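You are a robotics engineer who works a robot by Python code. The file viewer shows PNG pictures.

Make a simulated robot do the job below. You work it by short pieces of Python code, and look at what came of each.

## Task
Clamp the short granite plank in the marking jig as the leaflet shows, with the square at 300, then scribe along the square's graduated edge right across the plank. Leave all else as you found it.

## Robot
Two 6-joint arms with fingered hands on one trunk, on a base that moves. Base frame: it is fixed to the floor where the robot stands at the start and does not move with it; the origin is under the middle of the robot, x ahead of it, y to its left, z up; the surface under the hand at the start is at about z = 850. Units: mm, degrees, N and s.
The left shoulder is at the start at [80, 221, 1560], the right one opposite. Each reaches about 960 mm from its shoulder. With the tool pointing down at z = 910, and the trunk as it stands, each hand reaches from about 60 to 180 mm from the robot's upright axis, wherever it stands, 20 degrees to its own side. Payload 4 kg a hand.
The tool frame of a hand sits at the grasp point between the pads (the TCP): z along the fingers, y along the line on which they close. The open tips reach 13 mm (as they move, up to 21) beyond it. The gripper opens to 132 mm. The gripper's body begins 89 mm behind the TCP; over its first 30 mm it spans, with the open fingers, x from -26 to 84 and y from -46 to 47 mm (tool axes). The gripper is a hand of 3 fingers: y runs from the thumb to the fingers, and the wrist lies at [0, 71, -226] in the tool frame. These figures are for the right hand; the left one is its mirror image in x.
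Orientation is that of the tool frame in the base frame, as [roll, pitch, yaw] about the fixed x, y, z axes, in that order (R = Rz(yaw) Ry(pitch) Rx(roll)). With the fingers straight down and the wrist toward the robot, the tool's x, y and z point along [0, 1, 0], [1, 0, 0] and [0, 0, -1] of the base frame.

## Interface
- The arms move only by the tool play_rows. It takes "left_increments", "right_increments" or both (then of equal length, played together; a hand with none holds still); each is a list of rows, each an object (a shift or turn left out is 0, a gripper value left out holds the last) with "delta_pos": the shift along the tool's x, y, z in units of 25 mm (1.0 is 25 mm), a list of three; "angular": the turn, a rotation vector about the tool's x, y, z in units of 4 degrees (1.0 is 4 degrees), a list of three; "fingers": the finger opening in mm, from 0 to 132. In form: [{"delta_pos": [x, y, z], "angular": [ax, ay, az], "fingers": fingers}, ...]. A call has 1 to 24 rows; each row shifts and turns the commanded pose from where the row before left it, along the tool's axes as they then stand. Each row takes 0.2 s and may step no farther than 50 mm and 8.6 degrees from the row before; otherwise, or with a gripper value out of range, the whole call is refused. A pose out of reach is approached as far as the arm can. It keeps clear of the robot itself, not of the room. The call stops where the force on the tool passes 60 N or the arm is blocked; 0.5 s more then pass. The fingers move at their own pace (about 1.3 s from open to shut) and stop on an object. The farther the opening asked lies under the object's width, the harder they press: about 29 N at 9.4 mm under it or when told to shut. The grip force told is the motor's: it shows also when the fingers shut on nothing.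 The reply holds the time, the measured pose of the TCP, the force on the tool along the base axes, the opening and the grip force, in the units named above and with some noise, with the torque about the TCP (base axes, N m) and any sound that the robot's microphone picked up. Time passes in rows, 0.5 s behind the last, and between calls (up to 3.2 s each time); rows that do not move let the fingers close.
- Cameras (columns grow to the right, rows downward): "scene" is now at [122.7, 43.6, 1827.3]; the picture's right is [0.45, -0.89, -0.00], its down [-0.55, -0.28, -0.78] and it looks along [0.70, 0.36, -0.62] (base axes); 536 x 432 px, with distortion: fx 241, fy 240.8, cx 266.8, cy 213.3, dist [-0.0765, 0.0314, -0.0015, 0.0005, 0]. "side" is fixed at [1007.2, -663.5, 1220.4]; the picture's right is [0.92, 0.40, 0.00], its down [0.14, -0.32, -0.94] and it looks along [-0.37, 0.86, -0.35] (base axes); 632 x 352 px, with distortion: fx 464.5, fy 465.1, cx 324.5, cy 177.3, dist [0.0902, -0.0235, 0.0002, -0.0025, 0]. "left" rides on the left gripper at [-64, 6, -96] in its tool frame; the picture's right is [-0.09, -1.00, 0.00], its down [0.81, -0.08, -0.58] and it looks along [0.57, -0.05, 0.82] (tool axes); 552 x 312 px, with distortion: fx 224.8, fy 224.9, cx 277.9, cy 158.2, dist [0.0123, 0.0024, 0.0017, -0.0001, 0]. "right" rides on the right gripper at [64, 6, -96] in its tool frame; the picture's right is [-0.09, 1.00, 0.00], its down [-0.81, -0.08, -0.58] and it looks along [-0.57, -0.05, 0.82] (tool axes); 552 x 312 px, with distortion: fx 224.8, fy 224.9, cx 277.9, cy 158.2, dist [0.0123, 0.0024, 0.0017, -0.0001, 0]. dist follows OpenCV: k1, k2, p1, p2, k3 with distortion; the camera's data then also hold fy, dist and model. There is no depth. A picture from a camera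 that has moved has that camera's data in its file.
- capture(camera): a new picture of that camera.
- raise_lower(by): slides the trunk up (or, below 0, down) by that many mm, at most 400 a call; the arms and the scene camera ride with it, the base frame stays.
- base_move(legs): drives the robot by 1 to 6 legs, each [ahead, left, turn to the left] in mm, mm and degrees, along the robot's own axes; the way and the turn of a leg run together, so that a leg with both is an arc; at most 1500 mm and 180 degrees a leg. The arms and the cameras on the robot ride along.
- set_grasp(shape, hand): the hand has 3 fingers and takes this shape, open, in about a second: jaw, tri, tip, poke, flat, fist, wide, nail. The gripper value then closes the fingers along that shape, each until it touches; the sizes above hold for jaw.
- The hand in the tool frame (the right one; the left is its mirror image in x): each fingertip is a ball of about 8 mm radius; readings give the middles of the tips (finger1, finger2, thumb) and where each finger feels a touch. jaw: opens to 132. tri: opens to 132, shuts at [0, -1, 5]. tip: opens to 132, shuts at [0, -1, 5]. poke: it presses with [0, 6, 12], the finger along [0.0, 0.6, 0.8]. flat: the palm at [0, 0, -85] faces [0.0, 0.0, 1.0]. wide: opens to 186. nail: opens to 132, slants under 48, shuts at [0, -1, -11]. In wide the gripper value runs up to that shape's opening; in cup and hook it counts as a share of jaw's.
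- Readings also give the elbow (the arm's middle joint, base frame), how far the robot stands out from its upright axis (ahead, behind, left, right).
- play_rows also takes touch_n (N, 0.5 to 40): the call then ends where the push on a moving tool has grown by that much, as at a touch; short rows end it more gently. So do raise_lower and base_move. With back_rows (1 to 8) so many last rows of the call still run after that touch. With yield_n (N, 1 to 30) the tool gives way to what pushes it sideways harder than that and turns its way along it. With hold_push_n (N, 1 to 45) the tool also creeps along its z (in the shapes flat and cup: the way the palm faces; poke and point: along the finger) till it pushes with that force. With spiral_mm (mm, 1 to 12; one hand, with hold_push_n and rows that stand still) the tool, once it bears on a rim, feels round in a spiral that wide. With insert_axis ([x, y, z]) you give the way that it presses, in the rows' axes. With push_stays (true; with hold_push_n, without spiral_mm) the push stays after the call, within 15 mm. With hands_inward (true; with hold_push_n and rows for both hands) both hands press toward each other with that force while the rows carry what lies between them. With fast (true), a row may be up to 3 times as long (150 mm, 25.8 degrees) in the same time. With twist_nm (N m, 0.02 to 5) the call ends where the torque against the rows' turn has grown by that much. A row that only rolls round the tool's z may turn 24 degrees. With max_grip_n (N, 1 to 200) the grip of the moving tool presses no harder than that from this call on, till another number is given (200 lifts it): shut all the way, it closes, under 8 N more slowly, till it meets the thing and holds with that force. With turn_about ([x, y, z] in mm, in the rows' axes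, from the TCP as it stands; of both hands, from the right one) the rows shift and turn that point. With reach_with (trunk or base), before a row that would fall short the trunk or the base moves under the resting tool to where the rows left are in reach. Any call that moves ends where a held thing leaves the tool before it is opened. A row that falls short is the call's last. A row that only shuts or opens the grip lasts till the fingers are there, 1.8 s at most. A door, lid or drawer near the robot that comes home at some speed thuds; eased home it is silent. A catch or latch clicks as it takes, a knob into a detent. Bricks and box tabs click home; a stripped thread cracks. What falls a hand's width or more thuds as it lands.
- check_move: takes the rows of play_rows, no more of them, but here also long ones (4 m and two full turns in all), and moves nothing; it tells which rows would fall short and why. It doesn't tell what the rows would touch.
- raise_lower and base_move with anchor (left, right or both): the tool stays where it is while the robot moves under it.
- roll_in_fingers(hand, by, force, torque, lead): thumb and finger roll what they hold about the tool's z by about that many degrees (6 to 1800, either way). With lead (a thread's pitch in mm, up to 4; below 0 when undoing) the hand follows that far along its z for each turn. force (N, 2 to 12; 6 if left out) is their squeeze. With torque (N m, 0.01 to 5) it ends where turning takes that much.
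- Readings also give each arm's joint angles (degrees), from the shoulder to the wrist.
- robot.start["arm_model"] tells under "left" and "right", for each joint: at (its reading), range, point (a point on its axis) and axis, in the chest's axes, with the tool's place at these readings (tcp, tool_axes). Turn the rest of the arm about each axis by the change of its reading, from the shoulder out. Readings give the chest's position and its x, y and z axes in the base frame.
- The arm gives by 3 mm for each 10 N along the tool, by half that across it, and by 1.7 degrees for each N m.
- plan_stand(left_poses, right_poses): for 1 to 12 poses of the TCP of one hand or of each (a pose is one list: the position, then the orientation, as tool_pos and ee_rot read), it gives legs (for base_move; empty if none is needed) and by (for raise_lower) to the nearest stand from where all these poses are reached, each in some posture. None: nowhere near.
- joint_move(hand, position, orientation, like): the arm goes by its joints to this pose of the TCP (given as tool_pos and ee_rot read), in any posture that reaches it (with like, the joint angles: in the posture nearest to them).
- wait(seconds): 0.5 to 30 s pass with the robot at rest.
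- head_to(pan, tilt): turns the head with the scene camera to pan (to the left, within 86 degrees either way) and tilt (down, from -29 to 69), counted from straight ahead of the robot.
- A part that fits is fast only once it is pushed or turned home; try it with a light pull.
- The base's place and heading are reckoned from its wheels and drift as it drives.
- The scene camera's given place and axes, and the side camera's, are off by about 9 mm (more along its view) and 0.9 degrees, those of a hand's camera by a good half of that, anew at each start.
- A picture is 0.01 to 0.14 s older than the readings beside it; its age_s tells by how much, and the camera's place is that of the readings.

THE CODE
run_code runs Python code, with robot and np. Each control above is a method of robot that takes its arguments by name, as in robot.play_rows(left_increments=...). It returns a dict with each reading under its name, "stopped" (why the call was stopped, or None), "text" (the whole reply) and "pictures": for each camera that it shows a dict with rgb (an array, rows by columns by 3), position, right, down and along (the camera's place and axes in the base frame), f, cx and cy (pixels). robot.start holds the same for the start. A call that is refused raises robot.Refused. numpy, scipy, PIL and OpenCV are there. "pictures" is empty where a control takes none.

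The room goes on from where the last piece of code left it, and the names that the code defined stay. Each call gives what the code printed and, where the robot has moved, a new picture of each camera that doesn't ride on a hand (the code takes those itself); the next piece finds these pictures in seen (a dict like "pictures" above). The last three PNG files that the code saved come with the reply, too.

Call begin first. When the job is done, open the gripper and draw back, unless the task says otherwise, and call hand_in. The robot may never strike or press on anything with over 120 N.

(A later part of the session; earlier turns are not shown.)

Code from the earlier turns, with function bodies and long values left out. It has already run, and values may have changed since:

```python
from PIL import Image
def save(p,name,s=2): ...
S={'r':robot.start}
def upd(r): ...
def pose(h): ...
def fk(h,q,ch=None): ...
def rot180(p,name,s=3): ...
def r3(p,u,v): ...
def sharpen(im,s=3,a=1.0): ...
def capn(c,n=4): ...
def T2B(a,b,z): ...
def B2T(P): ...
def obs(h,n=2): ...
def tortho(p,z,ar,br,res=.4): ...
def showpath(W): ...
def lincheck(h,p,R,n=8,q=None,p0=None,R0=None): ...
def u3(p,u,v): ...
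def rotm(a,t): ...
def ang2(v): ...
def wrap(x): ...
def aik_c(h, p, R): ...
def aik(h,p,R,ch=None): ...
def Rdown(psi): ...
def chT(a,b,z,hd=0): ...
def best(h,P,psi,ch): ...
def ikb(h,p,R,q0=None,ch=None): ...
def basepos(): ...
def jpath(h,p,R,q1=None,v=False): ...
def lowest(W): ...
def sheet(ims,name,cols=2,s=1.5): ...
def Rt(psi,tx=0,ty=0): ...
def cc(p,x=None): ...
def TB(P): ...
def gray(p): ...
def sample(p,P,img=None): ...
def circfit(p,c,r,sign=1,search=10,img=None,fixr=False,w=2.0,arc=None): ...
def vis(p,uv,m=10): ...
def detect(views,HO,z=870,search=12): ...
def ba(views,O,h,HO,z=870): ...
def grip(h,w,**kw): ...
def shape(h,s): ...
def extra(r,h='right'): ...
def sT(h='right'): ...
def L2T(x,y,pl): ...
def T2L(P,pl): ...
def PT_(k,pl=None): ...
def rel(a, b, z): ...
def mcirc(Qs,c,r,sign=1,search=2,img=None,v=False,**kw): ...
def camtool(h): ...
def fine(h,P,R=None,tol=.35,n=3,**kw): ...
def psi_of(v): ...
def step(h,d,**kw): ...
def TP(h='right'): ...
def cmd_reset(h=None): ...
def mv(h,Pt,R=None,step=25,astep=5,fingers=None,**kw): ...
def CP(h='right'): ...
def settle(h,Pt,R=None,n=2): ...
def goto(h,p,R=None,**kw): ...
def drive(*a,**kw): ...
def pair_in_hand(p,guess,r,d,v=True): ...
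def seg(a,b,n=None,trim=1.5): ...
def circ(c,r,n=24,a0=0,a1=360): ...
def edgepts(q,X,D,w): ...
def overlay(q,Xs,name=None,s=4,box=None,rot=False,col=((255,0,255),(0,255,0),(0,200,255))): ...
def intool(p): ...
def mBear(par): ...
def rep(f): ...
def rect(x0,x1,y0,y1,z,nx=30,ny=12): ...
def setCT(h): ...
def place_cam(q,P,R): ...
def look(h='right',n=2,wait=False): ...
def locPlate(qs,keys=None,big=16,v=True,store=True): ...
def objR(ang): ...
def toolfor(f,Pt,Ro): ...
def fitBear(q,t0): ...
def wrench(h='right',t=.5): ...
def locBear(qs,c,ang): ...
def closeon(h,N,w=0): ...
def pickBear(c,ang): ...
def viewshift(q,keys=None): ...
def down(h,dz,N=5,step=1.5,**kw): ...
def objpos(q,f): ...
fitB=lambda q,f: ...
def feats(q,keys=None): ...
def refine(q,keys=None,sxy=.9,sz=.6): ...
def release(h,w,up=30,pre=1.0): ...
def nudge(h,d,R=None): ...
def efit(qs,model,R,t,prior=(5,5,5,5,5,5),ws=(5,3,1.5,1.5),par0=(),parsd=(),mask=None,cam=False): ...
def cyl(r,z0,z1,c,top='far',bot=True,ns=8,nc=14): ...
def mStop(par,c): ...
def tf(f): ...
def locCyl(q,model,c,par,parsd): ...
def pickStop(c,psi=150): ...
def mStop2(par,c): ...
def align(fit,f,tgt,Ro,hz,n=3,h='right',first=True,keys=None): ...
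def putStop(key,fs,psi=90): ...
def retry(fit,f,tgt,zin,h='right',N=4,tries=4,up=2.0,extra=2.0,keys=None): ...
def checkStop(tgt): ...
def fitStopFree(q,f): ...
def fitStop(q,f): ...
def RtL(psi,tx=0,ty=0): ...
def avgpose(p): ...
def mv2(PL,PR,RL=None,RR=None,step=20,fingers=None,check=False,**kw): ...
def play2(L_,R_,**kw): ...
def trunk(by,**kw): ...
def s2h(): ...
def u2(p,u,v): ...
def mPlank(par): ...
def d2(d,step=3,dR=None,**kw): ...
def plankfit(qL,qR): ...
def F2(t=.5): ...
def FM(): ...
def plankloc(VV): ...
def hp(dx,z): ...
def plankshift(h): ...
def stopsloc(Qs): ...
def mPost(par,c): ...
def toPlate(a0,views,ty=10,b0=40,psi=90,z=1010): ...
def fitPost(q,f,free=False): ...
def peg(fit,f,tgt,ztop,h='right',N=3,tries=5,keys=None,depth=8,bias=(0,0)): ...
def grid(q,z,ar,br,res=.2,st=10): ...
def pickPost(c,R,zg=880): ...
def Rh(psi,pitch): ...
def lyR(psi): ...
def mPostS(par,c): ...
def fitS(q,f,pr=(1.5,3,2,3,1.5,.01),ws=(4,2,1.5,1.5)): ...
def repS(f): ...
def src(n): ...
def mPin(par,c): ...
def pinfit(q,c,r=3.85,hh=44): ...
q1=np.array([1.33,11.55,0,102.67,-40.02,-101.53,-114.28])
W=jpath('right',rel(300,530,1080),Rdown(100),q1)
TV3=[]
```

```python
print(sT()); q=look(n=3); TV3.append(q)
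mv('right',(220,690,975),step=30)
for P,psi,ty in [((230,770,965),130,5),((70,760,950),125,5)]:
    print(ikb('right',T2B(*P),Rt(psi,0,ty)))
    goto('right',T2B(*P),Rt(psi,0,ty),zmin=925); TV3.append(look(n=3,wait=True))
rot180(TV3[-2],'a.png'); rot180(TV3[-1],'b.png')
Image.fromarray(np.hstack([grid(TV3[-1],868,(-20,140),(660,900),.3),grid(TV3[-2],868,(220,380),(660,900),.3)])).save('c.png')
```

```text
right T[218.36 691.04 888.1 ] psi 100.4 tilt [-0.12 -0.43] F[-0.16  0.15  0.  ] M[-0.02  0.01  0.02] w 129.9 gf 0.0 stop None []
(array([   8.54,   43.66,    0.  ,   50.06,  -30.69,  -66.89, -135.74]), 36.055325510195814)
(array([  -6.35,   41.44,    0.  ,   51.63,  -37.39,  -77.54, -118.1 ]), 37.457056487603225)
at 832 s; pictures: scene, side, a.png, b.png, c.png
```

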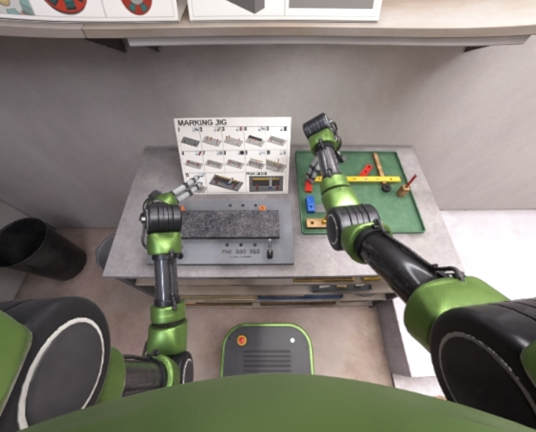

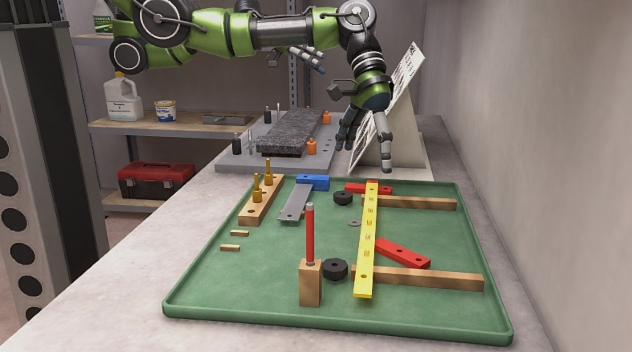

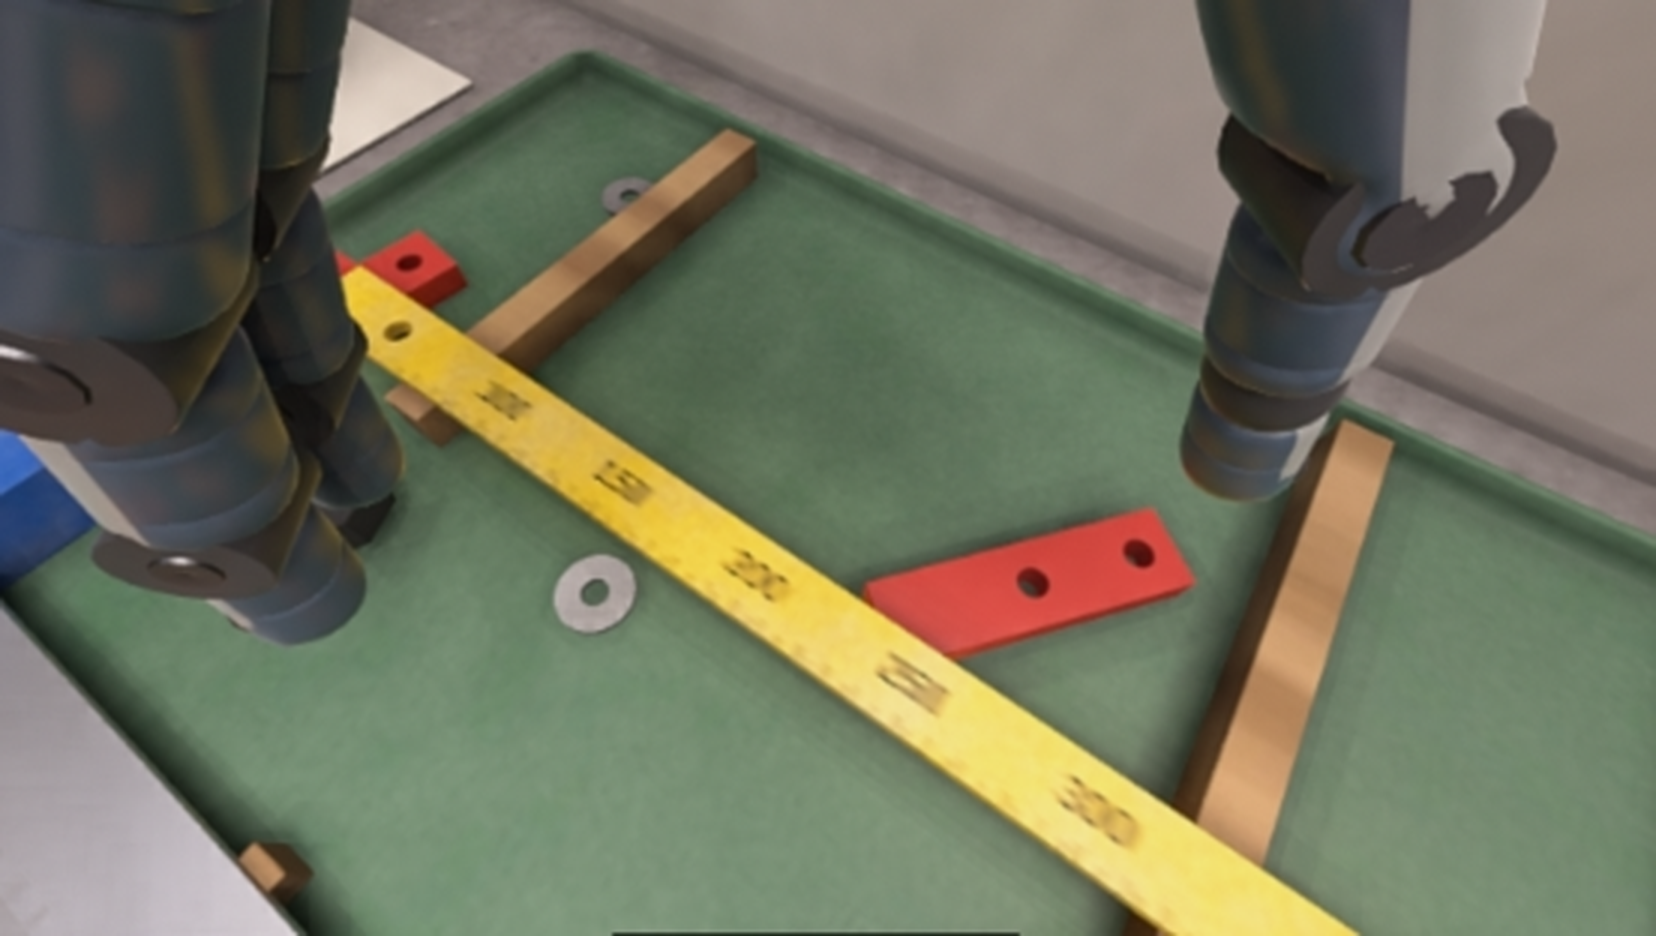

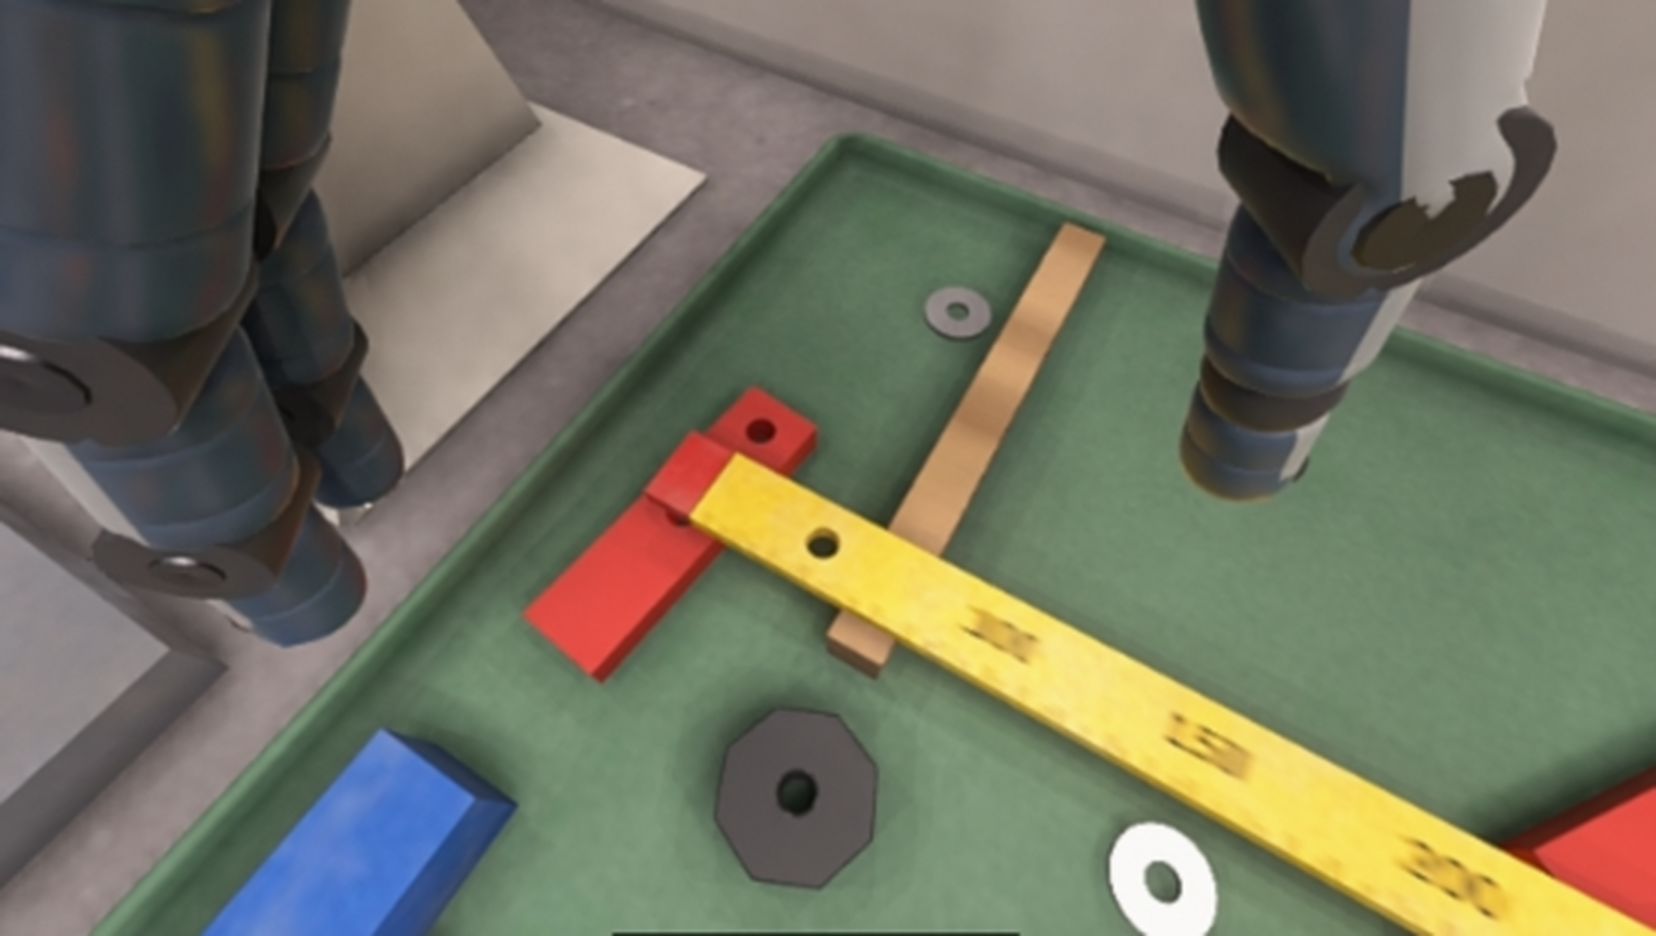

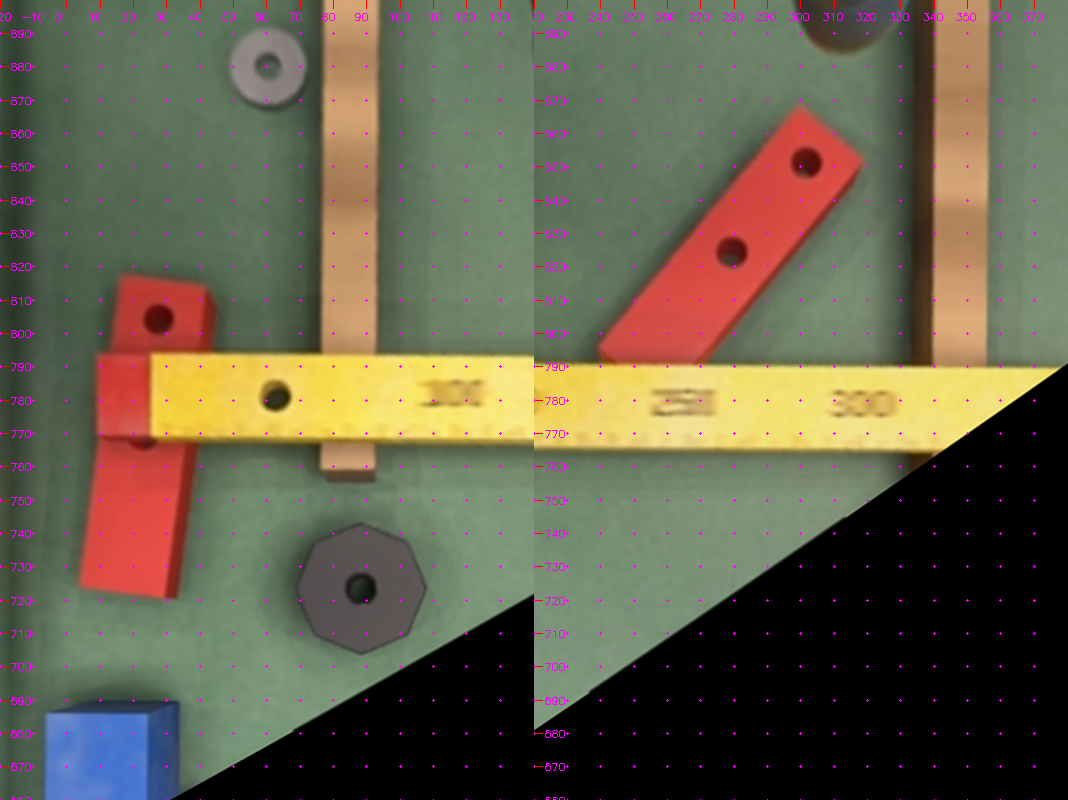

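```python
grip('right',50)
# strap frame: origin middle hole on top face, +x toward nose
def mStrap(par):
    Ln,Le,Wd,d,r=par; return rect(-Le,Ln,-Wd/2,Wd/2,0)+[circ((0,0,0),r),circ((-d,0,0),r)]
SP=(47.5,46.5,25,34.6,4.4)
def mStrapA(par):
    Ln,Le,Wd,d,r=par; return [seg((-Le,-Wd/2,0),(-Le,Wd/2,0),10),seg((-Le,Wd/2,0),(20,Wd/2,0),20),seg((-Le,-Wd/2,0),(30,-Wd/2,0),20),circ((0,0,0),r),circ((-d,0,0),r)]
f2=efit([TV3[1],TV3[3]],mStrapA,objR(-130),T2B(279.5,824.5,868),prior=(3,3,3,.2,.2,4),par0=SP,parsd=(.1,2,1,.05,.5),ws=(4,3,1.5,1.5)); print(tf(f2),f2['par'],f2['med'],f2['inl'],f2['sd'],np.degrees(np.arctan2(*B2T(f2['R'][:,0])[1::-1])))
def mStrapB(par):
    Ln,Le,Wd,d,r=par; return [seg((-Le,-Wd/2,0),(-Le,Wd/2,0),10),seg((Ln,-Wd/2,0),(Ln,Wd/2,0),10),seg((5,Wd/2,0),(Ln,Wd/2,0),20),seg((5,-Wd/2,0),(Ln,-Wd/2,0),20),circ((-d,0,0),r)]
f1=efit([TV3[0],TV3[4]],mStrapB,objR(-97),T2B(23.5,770,868),prior=(3,3,3,.2,.2,4),par0=f2['par'],parsd=(3,.2,.5,.05,.1),ws=(4,3,1.5,1.5)); print(tf(f1),f1['par'],f1['med'],f1['inl'],f1['sd'],np.degrees(np.arctan2(*B2T(f1['R'][:,0])[1::-1])))
overlay(TV3[3],f2['Xs'][1],'a.png',s=6,rot=True); overlay(TV3[4],f1['Xs'][1],'b.png',s=6,rot=True)
rot180(TV3[2],'c.png')
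```

```text
[279.11 823.84 869.25] [47.5  46.58 25.61 34.62  4.51] 0.1500970322397637 0.7704081632653061 [0.18 0.09 0.32 0.19 0.17 0.1  0.1  0.12 0.09 0.05 0.04] -129.79104577055858
[ 22.27 770.76 866.45] [48.85 46.77 26.19 34.61  4.48] 0.11600641250678823 0.9821428571428571 [0.17 0.12 0.26 0.19 0.16 0.1  0.17 0.1  0.09 0.05 0.05] -97.73140957117084
at 834 s; pictures: scene, side, a.png, b.png, c.png
```

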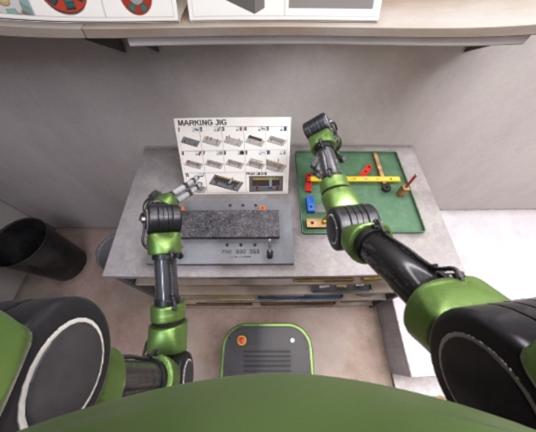

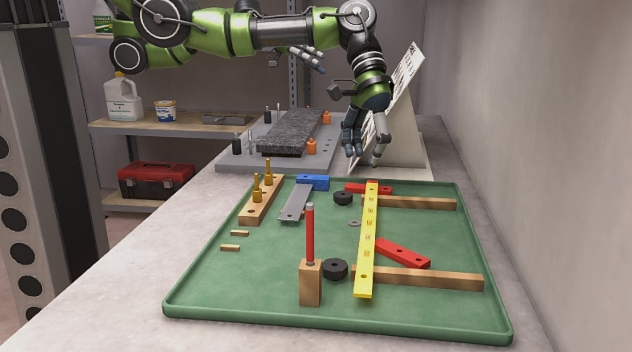

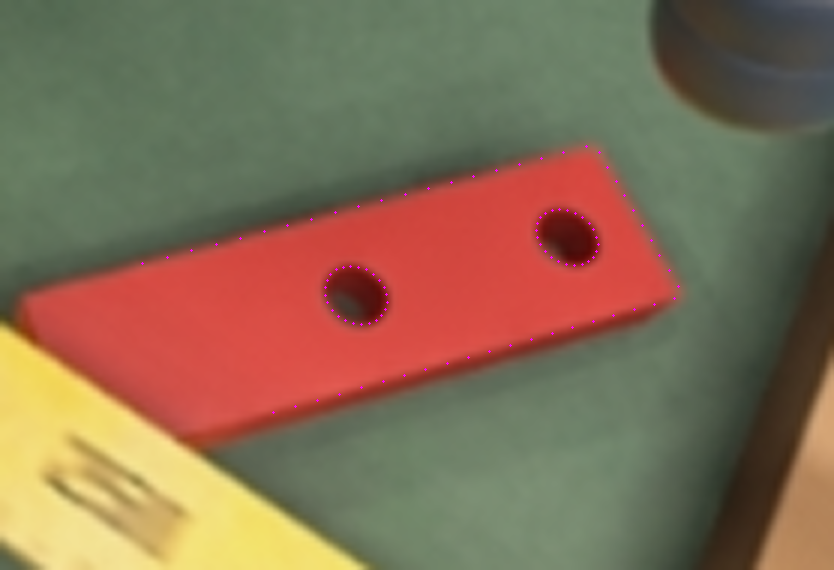

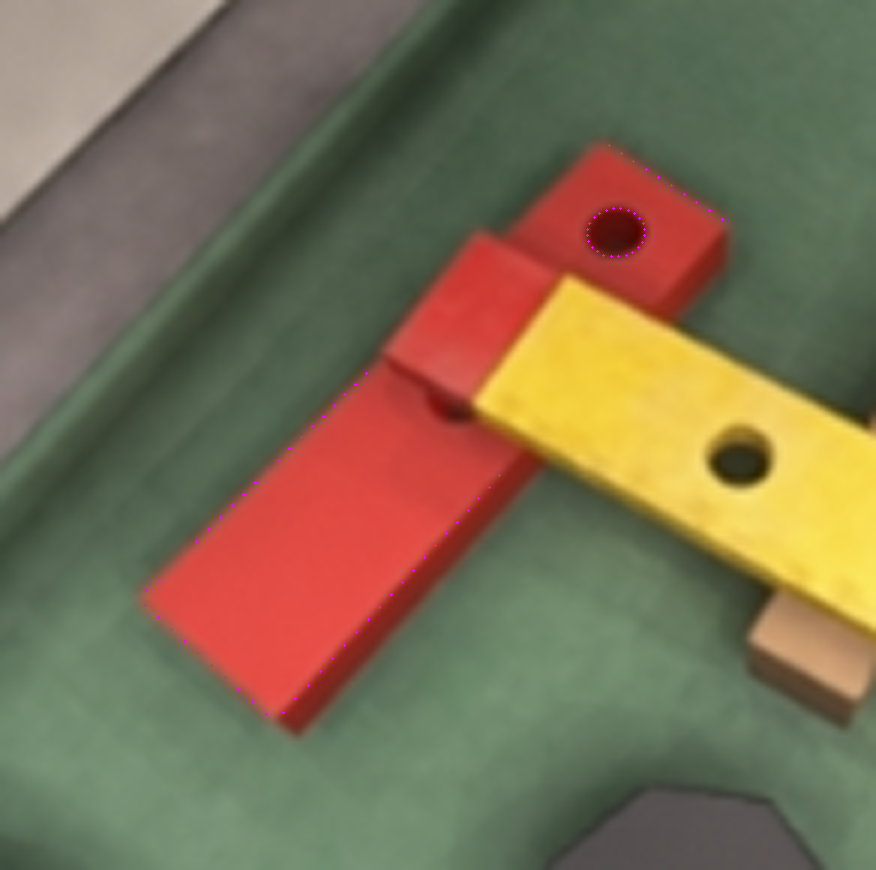

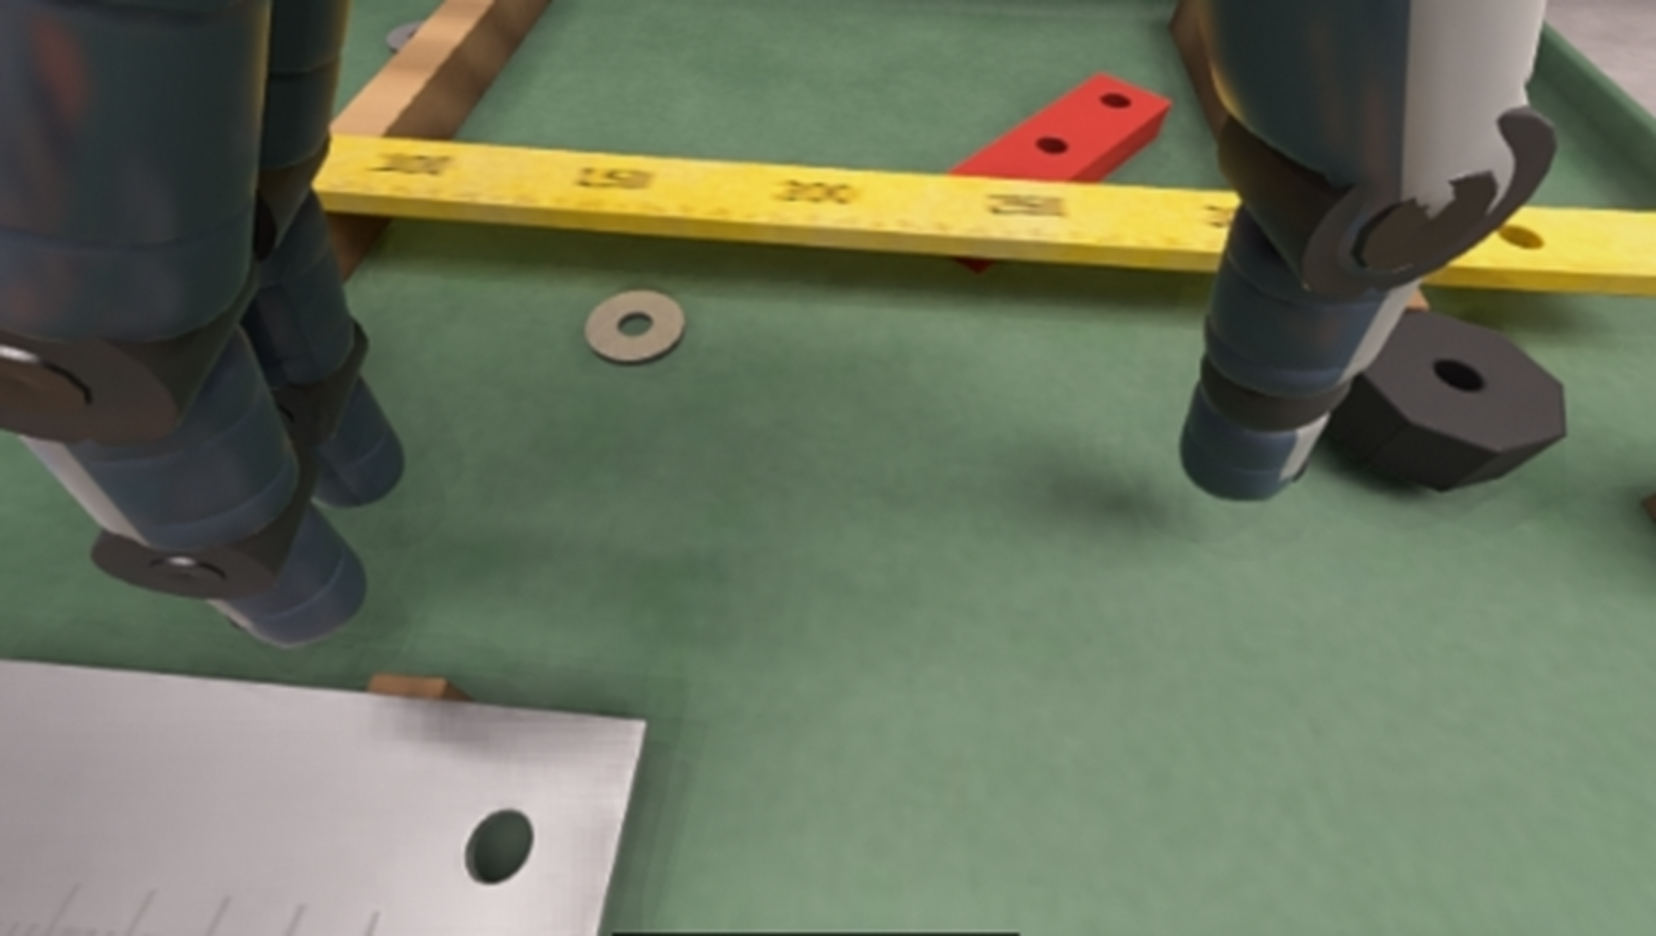

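```python
SP=(48.2,46.7,26.0,34.6,4.5)
print(S['r']['left_joint angles'], basepos(), S['r']['chest position'])
for qq_ in ([5,-10,0,125,-30,-70,-60],[5,-10,0,138,-30,-60,-60],[-15,-10,0,138,-30,-50,-60],[25,-10,0,138,-30,-50,-60]):
    f=fk('left',qq_); print(qq_,B2T(f[0]),B2T(f[1][:,2]))
for a0 in (0,60,120,180):
    for cz in (1450,1400,1350):
        o=aik('right',T2B(279,824,871.5),Rdown(-130),chT(a0,55,cz)); o2=aik('right',T2B(290,837,940),Rdown(-130),chT(a0,55,cz))
        print(a0,cz,[(np.round(q_),round(m)) for q_,m in o][-1:],[round(m) for q_,m in o2])
```

```text
[5.0, -10.9, 0.0, 126.3, -30.3, -70.2, -59.9] (np.float64(-164.533037788994), np.float64(43.104982031378604), np.float64(-0.8000000000000007)) [-1.6, 169.2, 1450.2]
[5, -10, 0, 125, -30, -70, -60] [-444.99  611.61 1050.31] [ 0.11  0.86 -0.49]
[5, -10, 0, 138, -30, -60, -60] [-433.76  616.68 1202.6 ] [ 0.16  0.98 -0.15]
[-15, -10, 0, 138, -30, -50, -60] [-246.95  606.28 1238.36] [ 0.54  0.84 -0.02]
[25, -10, 0, 138, -30, -50, -60] [-588.69  580.54 1238.22] [-0.13  0.99 -0.02]
0 1450 [] []
0 1400 [] [15, 15]
0 1350 [(array([ 10.,  52.,   0.,  36.,  36., -69., 112.]), 22)] [19, 27]
60 1450 [] []
60 1400 [(array([  5.,  55.,   0.,  21.,  39., -57., 109.]), 7)] [19, 22]
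60 1350 [(array([  5.,  49.,   0.,  41.,  34., -68., 119.]), 27)] [17, 32]
120 1450 [] []
120 1400 [(array([ -1.,  53.,   0.,  25.,  36., -55., 115.]), 11)] [17, 24]
120 1350 [(array([ -1.,  49.,   0.,  42.,  32., -66., 124.]), 28)] [15, 33]
180 1450 [] []
180 1400 [(array([ -6.,  56.,   0.,  18.,  36., -50., 118.]), 4)] [15, 22]
180 1350 [(array([ -6.,  50.,   0.,  40.,  30., -62., 128.]), 26)] [13, 32]
at 834 s; pictures: none, as the robot has not moved
```

```python
mv('right',(90,720,1010),step=30)
qL_=np.array([20,-10,0,138,-30,-50,-60.]); f=fk('left',qL_); goto('left',f[0],f[1],q=qL_,zmin=1000); print(B2T(pose('left')[0]))
goto('right',rel(290,560,1120),Rdown(110),zmin=990)
o=aik('right',rel(170,560,1130),Rdown(-125)); print(o)
q1=[q_ for q_,m in o if q_[5]<0][0]
W=jpath('right',rel(170,560,1130),Rdown(-125),q1); print(lowest(W),len(W)); showpath(W[::4])
```

```text
IK fail -2.986839097577672 [ 19.94 -10.01   0.   137.99 -30.05 -50.03 -59.89]
Traceback (most recent call last):
  File "code128", line 2, in <module>
    qL_=np.array([20,-10,0,138,-30,-50,-60.]); f=fk('left',qL_); goto('left',f[0],f[1],q=qL_,zmin=1000); print(B2T(pose('left')[0]))
                                                                 ~~~~^^^^^^^^^^^^^^^^^^^^^^^^^^^^^^^^^^
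  File "code38", line 24, in goto
    r=_goto(h,p,R,**kw); cmd_reset(h); return r
  File "code24", line 21, in goto
    if W is None: raise Exception('no ik')
                  ^^^^^^^^^^^^^^^^^^^^^^^^
Exception: no ik
at 836 s; pictures: scene, side
```

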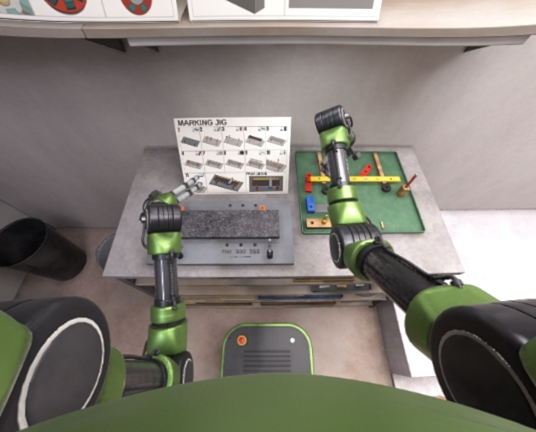

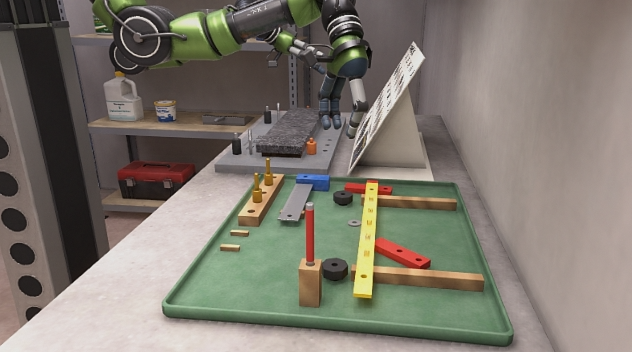

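```python
qLP=np.array([20,-6,0,132,-30,-45,-60.]); f=fk('left',qLP); print(B2T(f[0])); goto('left',f[0],f[1],q=qLP,zmin=1000); print(B2T(pose('left')[0]))
goto('right',rel(290,560,1060),Rdown(110),zmin=990)
o=aik('right',rel(170,560,1080),Rdown(-125)); print(o)
q1=[q_ for q_,m in o if q_[5]<0][0]
W=jpath('right',rel(170,560,1080),Rdown(-125),q1); print(lowest(W),len(W)); showpath(W[::4])
```

```text
[-551.48  630.28 1236.47]
[-551.01  629.83 1237.9 ]
[(array([  -0.15,   19.97,    0.  ,  110.98, -146.95,  103.28,  -39.75]), 11.719189508356237), (array([  -0.15,   19.97,    0.  ,  110.98,   33.05, -103.28,  140.25]), 11.723155901239778)]
1040.4256750165623 39
[ 126.61  602.76 1060.5 ] [  49.69  574.69 1046.79] [ 203.69  631.04 1048.21]
[  91.32  650.83 1066.11] [   8.3   649.87 1066.71] [ 169.99  660.01 1041.23]
[  70.11  692.92 1086.16] [  -6.01  716.07 1109.88] [ 140.16  685.05 1042.3 ]
[  65.27  723.54 1110.67] [  10.42  763.66 1158.36] [ 115.49  703.83 1047.56]
[  73.69  739.53 1129.33] [  51.6   787.15 1193.65] [  95.11  714.94 1052.98]
[  87.59  739.99 1135.01] [ 103.2   785.06 1202.95] [  76.35  717.92 1055.76]
[  96.94  725.84 1126.17] [ 146.86  759.14 1183.54] [  55.61  713.03 1055.31]
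[  92.8   699.33 1107.42] [ 166.15  713.49 1143.64] [  29.75  701.11 1053.43]
[  70.29  663.8  1087.93] [ 151.89  654.06 1099.7 ] [  -2.75  683.47 1053.72]
[  30.26  623.48 1078.31] [ 105.15  588.44 1070.77] [ -41.14  661.82 1060.29]
[  30.26  623.48 1078.31] [ 105.15  588.44 1070.77] [ -41.14  661.82 1060.29]
at 839 s; pictures: scene, side
```

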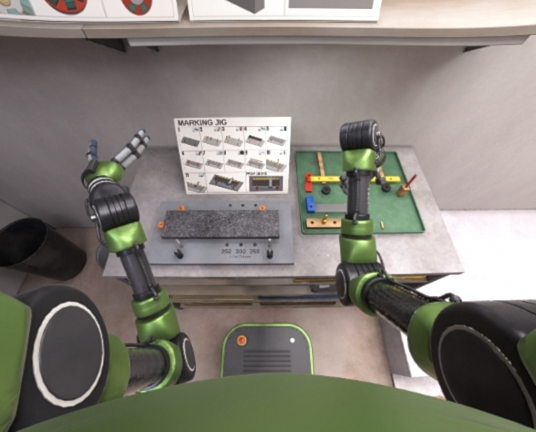

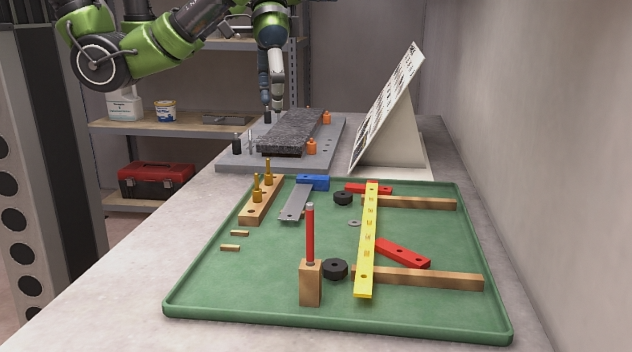

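```python
drive(70,52)
goto('right',rel(170,560,1080),Rdown(-125),q=q1,zmin=1020); print(sT(),S['r']['right_joint angles'])
goto('right',T2B(230,700,1090),Rdown(-130),zmin=1020)
trunk(-95); print(sT())
grip('right',44)
goto('right',T2B(270,812,950),Rdown(-130),zmin=925); q=look(n=3,wait=True); print(sT())
save(q,'a.png')
Image.fromarray(grid(q,868,(200,380),(720,900),.25)).save('b.png')
```

```text
base [76.6 51.9 -0.2] None []
right T[ 247.45  612.86 1080.3 ] psi -125.2 tilt [ 0.16 -0.12] F[ 0.02  0.41 -0.5 ] M[0.   0.01 0.02] w 50.5 gf 0.1 stop None [] [1.1, 19.1, 0.0, 112.6, 33.2, -103.9, 140.3]
trunk 1354.1 None []
right T[229.81 700.48 996.4 ] psi -129.8 tilt [-0.22  0.05] F[-0.58  0.17  0.1 ] M[ 0.02 -0.04  0.01] w 50.5 gf 0.1 stop None []
right T[270.81 811.09 951.6 ] psi -129.8 tilt [-0.22  0.05] F[-0.01  0.24 -0.56] M[ 0.02  0.04 -0.01] w 44.0 gf 0.0 stop None []
at 856 s; pictures: scene, side, a.png, b.png
```

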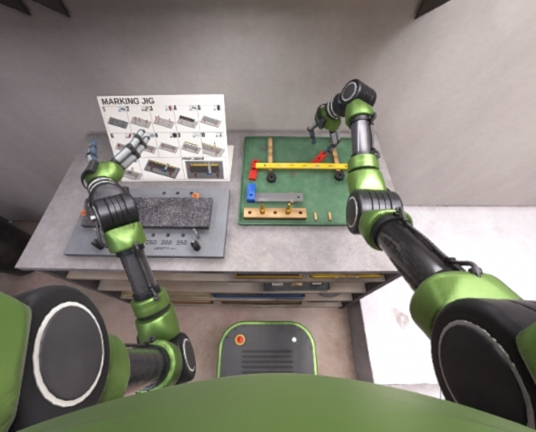

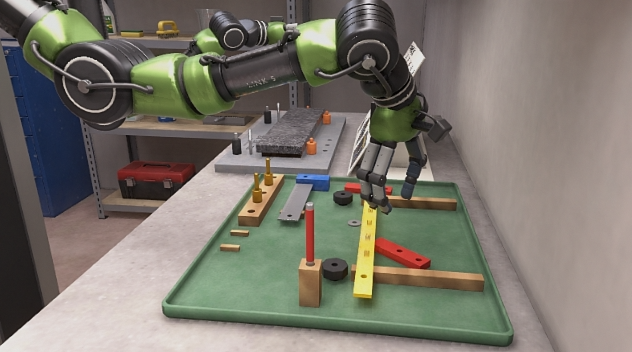

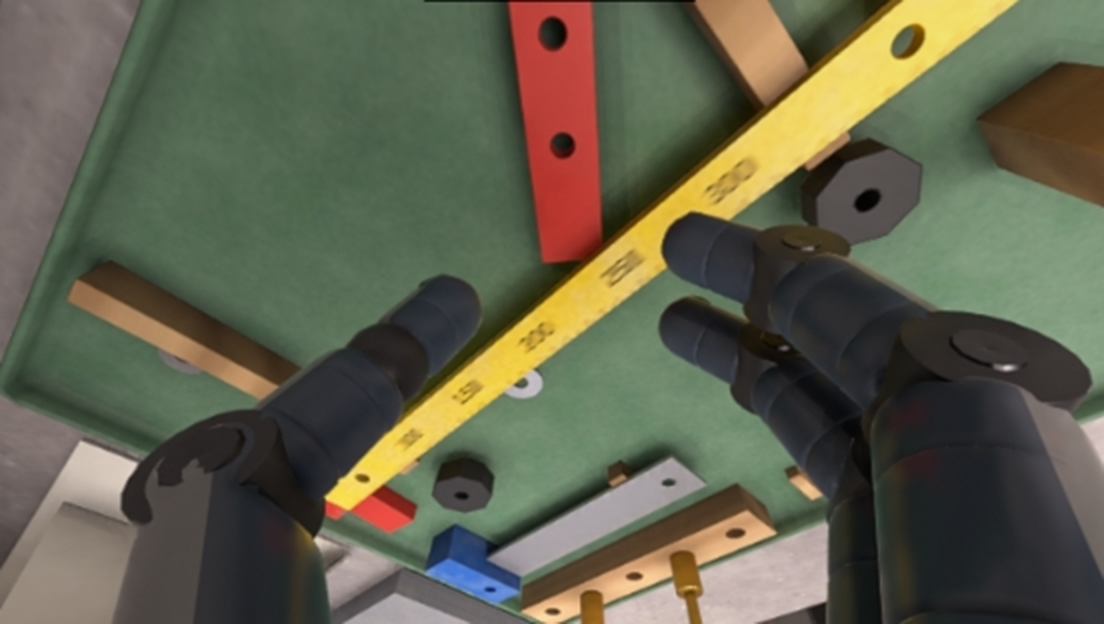

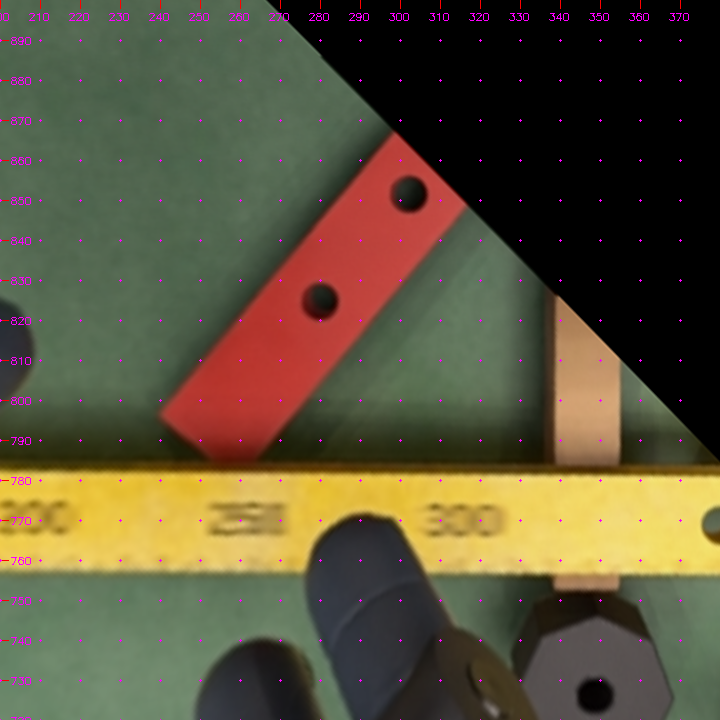

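```python
def angT(v): v=B2T(v); return np.degrees(np.arctan2(v[1],v[0]))
def locStrap(q,c,ang,model=mStrapA):
    f=efit(q,model,objR(ang),T2B(c[0],c[1],868),prior=(4,4,1,.2,.2,4),par0=SP,parsd=(.1,.1,.1,.02,.1),ws=(6,3,1.5,1.5)); print(tf(f),angT(f['R'][:,0]),round(f['med'],2),round(f['inl'],2)); return tf(f),angT(f['R'][:,0])
c,ang=locStrap(q,(280,825),-130)
u=np.array([np.cos(np.radians(ang)),np.sin(np.radians(ang)),0]); g=c-17*u
grip('right',37)
mv('right',(g[0],g[1],905),Rdown(ang)); q=look(wait=True); c,ang=locStrap(q,c,ang); g=c-17*u
mv('right',(g[0],g[1],888),Rdown(ang),step=4,touch_n=3); r=mv('right',(g[0],g[1],873),step=2,touch_n=3); print(sT())
q=look(); c,ang=locStrap(q,c,ang); save(q,'a.png')
```

```text
[280.02 824.86 868.41] -129.64741386460173 0.11 1.0
[280.04 824.98 868.47] -129.78050416225906 0.11 1.0
right T[289.06 840.31 873.7 ] psi -129.9 tilt [-0.15  0.13] F[-0.02 -0.41  0.2 ] M[-0.01 -0.01  0.01] w 35.5 gf 0.1 stop None []
[280.96 824.87 868.82] -129.75958107770626 0.12 0.98
at 863 s; pictures: scene, side, a.png
```

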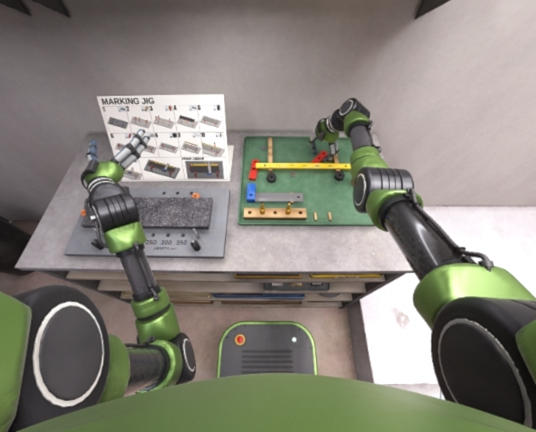

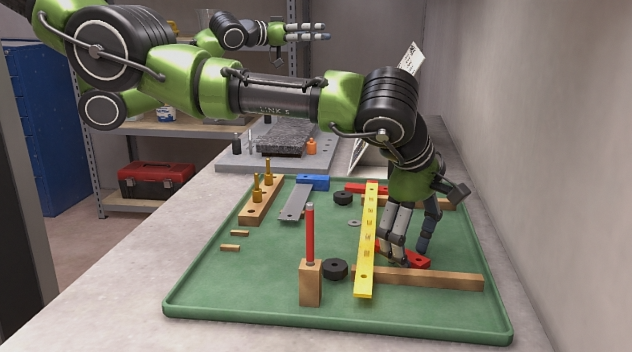

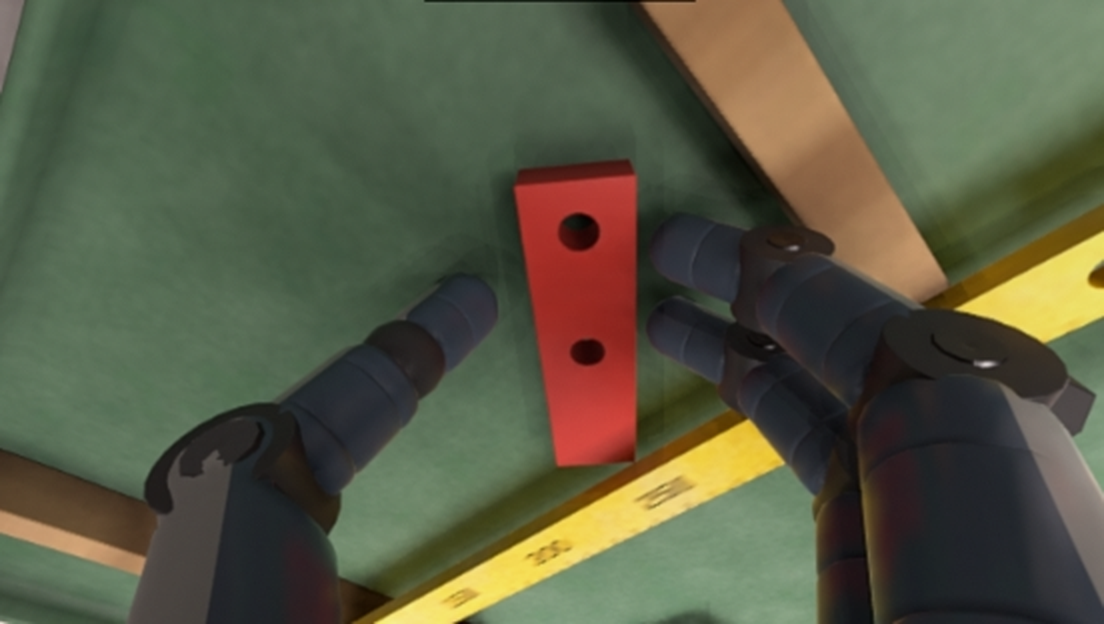

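```python
nudge('right',(1.5,-1.2,0))
r=down('right',6,N=2,step=.5); print(sT())
down('right',-.8,N=0); upd(robot.wait(seconds=.5)); print(sT())
closeon('right',18); print(S['r']['right_fingertips'])
def fitStrap(q,f,pr=(2,2,2,2,2,2),ws=(4,2,1.5,1.5)):
    return efit(intool(q),mStrap,f['R'],f['t'],prior=pr,par0=SP,parsd=(.2,.1,.05,.02,.1),ws=ws)
q=look(); fs=dict(R=q['tR'].T@objR(ang),t=q['tR'].T@(T2B(*c)-q['tp'])); fs=fitStrap(q,fs,ws=(7,4,2,1.5,1.5)); rep(fs); print(fs['par'])
overlay(intool(q),fs['X'],'a.png',s=5)
```

```text
right T[291.97 838.51 871.6 ] psi -129.9 tilt [-0.15  0.13] F[ 0.64 -0.29  0.6 ] M[ 0.03 -0.03 -0.01] w 37.8 gf 0.1 stop stopped in row 8 (right hand): the force on the tool changed by as much as was asked; the commanded pose now lies on the row's line, as far along as the tool got ['right_touch: [-, -, [-0.1, -29.8, 15.2]]', "stopped in row 8 (right hand): the force on the tool changed by as much as was asked; the commanded pose now lies on the row's line, as far along as the tool got"]
right T[293.  838.1 872.8] psi -129.9 tilt [-0.15  0.13] F[-0.39  0.05 -0.21] M[ 0.02 -0.04 -0.01] w 38.5 gf 0.0 stop None []
right T[293.07 837.97 873.1 ] psi -129.9 tilt [-0.15  0.13] F[ 0.29  0.06 -0.13] M[-0.04  0.01  0.01] w 24.4 gf 18.0 stop None ['right_touch: [[11.3, 13.6, 4.3], [-12.0, 14.4, 4.2], [0.7, -12.1, 2.8]]']
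[[12.2, 19.8, 4.5], [-11.7, 19.6, 5.1], [-0.3, -18.1, 2.7]]
t [-17.92   1.39   3.63] rpy [ -2.38  -0.05 179.66] par [47.95 46.62 25.91 34.62  4.63] med 0.13 inl 0.94 n 124 sd [0.13 0.02 0.18 0.47 0.17 0.04]
[47.95 46.62 25.91 34.62  4.63]
at 870 s; pictures: scene, side, a.png
```

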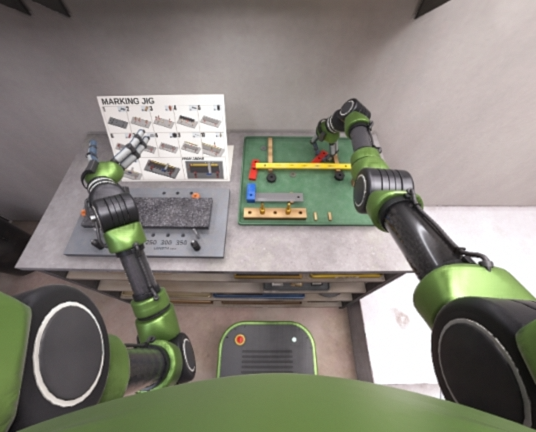

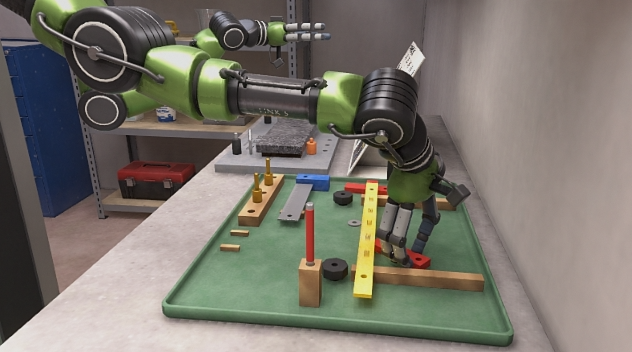

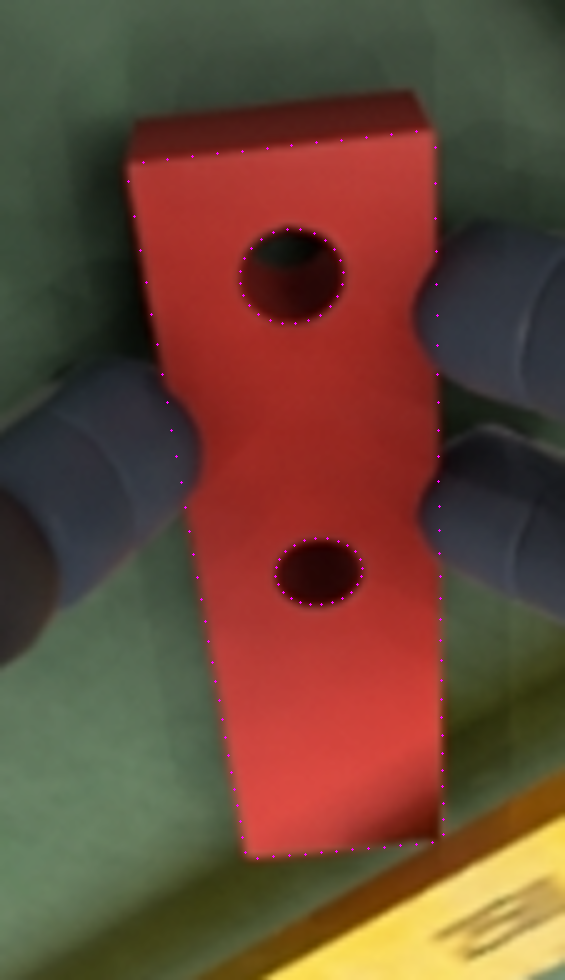

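```python
grip('right',31); grip('right',31); print(sT())
r=upd(robot.play_rows(right_increments=[{}]*8,hold_push_n=5)); print(sT())
r=upd(robot.play_rows(right_increments=[{'fingers':0.}]+[{}]*6,hold_push_n=5,max_grip_n=14)); cmd_reset('right'); print(sT(),S['r']['right_fingertips'])
q=look(); fs=fitStrap(q,fs,ws=(7,4,2,1.5,1.5)); rep(fs)
overlay(intool(q),fs['X'],'a.png',s=5)
```

```text
right T[290.86 840.4  873.4 ] psi -129.9 tilt [-0.15  0.13] F[-0.07  0.06 -0.41] M[0.   0.   0.02] w 32.5 gf 0.1 stop None []
right T[291.81 838.66 870.8 ] psi -129.9 tilt [-0.09  0.21] F[-0.24 -1.17  3.69] M[-0.15 -0.08 -0.07] w 30.8 gf 0.1 stop None ['right_touch: [[11.2, 22.1, 14.6], [-12.6, 23.2, 15.4], -]']
right T[292.03 839.74 871.4 ] psi -129.9 tilt [-0.01  0.14] F[ 1.17 -1.37  4.55] M[-0.07 -0.14  0.02] w 23.3 gf 14.0 stop None ['right_touch: [[10.5, 13.8, 8.0], [-11.5, 14.8, 8.6], [0.0, -12.5, 2.7]]'] [[11.4, 17.9, 5.1], [-11.6, 18.7, 5.1], [-0.1, -18.9, 2.8]]
t [-18.22   0.26   2.17] rpy [ -1.79   0.41 179.04] par [47.98 46.63 25.91 34.62  4.65] med 0.12 inl 0.90 n 128 sd [0.13 0.02 0.18 0.38 0.16 0.04]
at 875 s; pictures: scene, side, a.png
```

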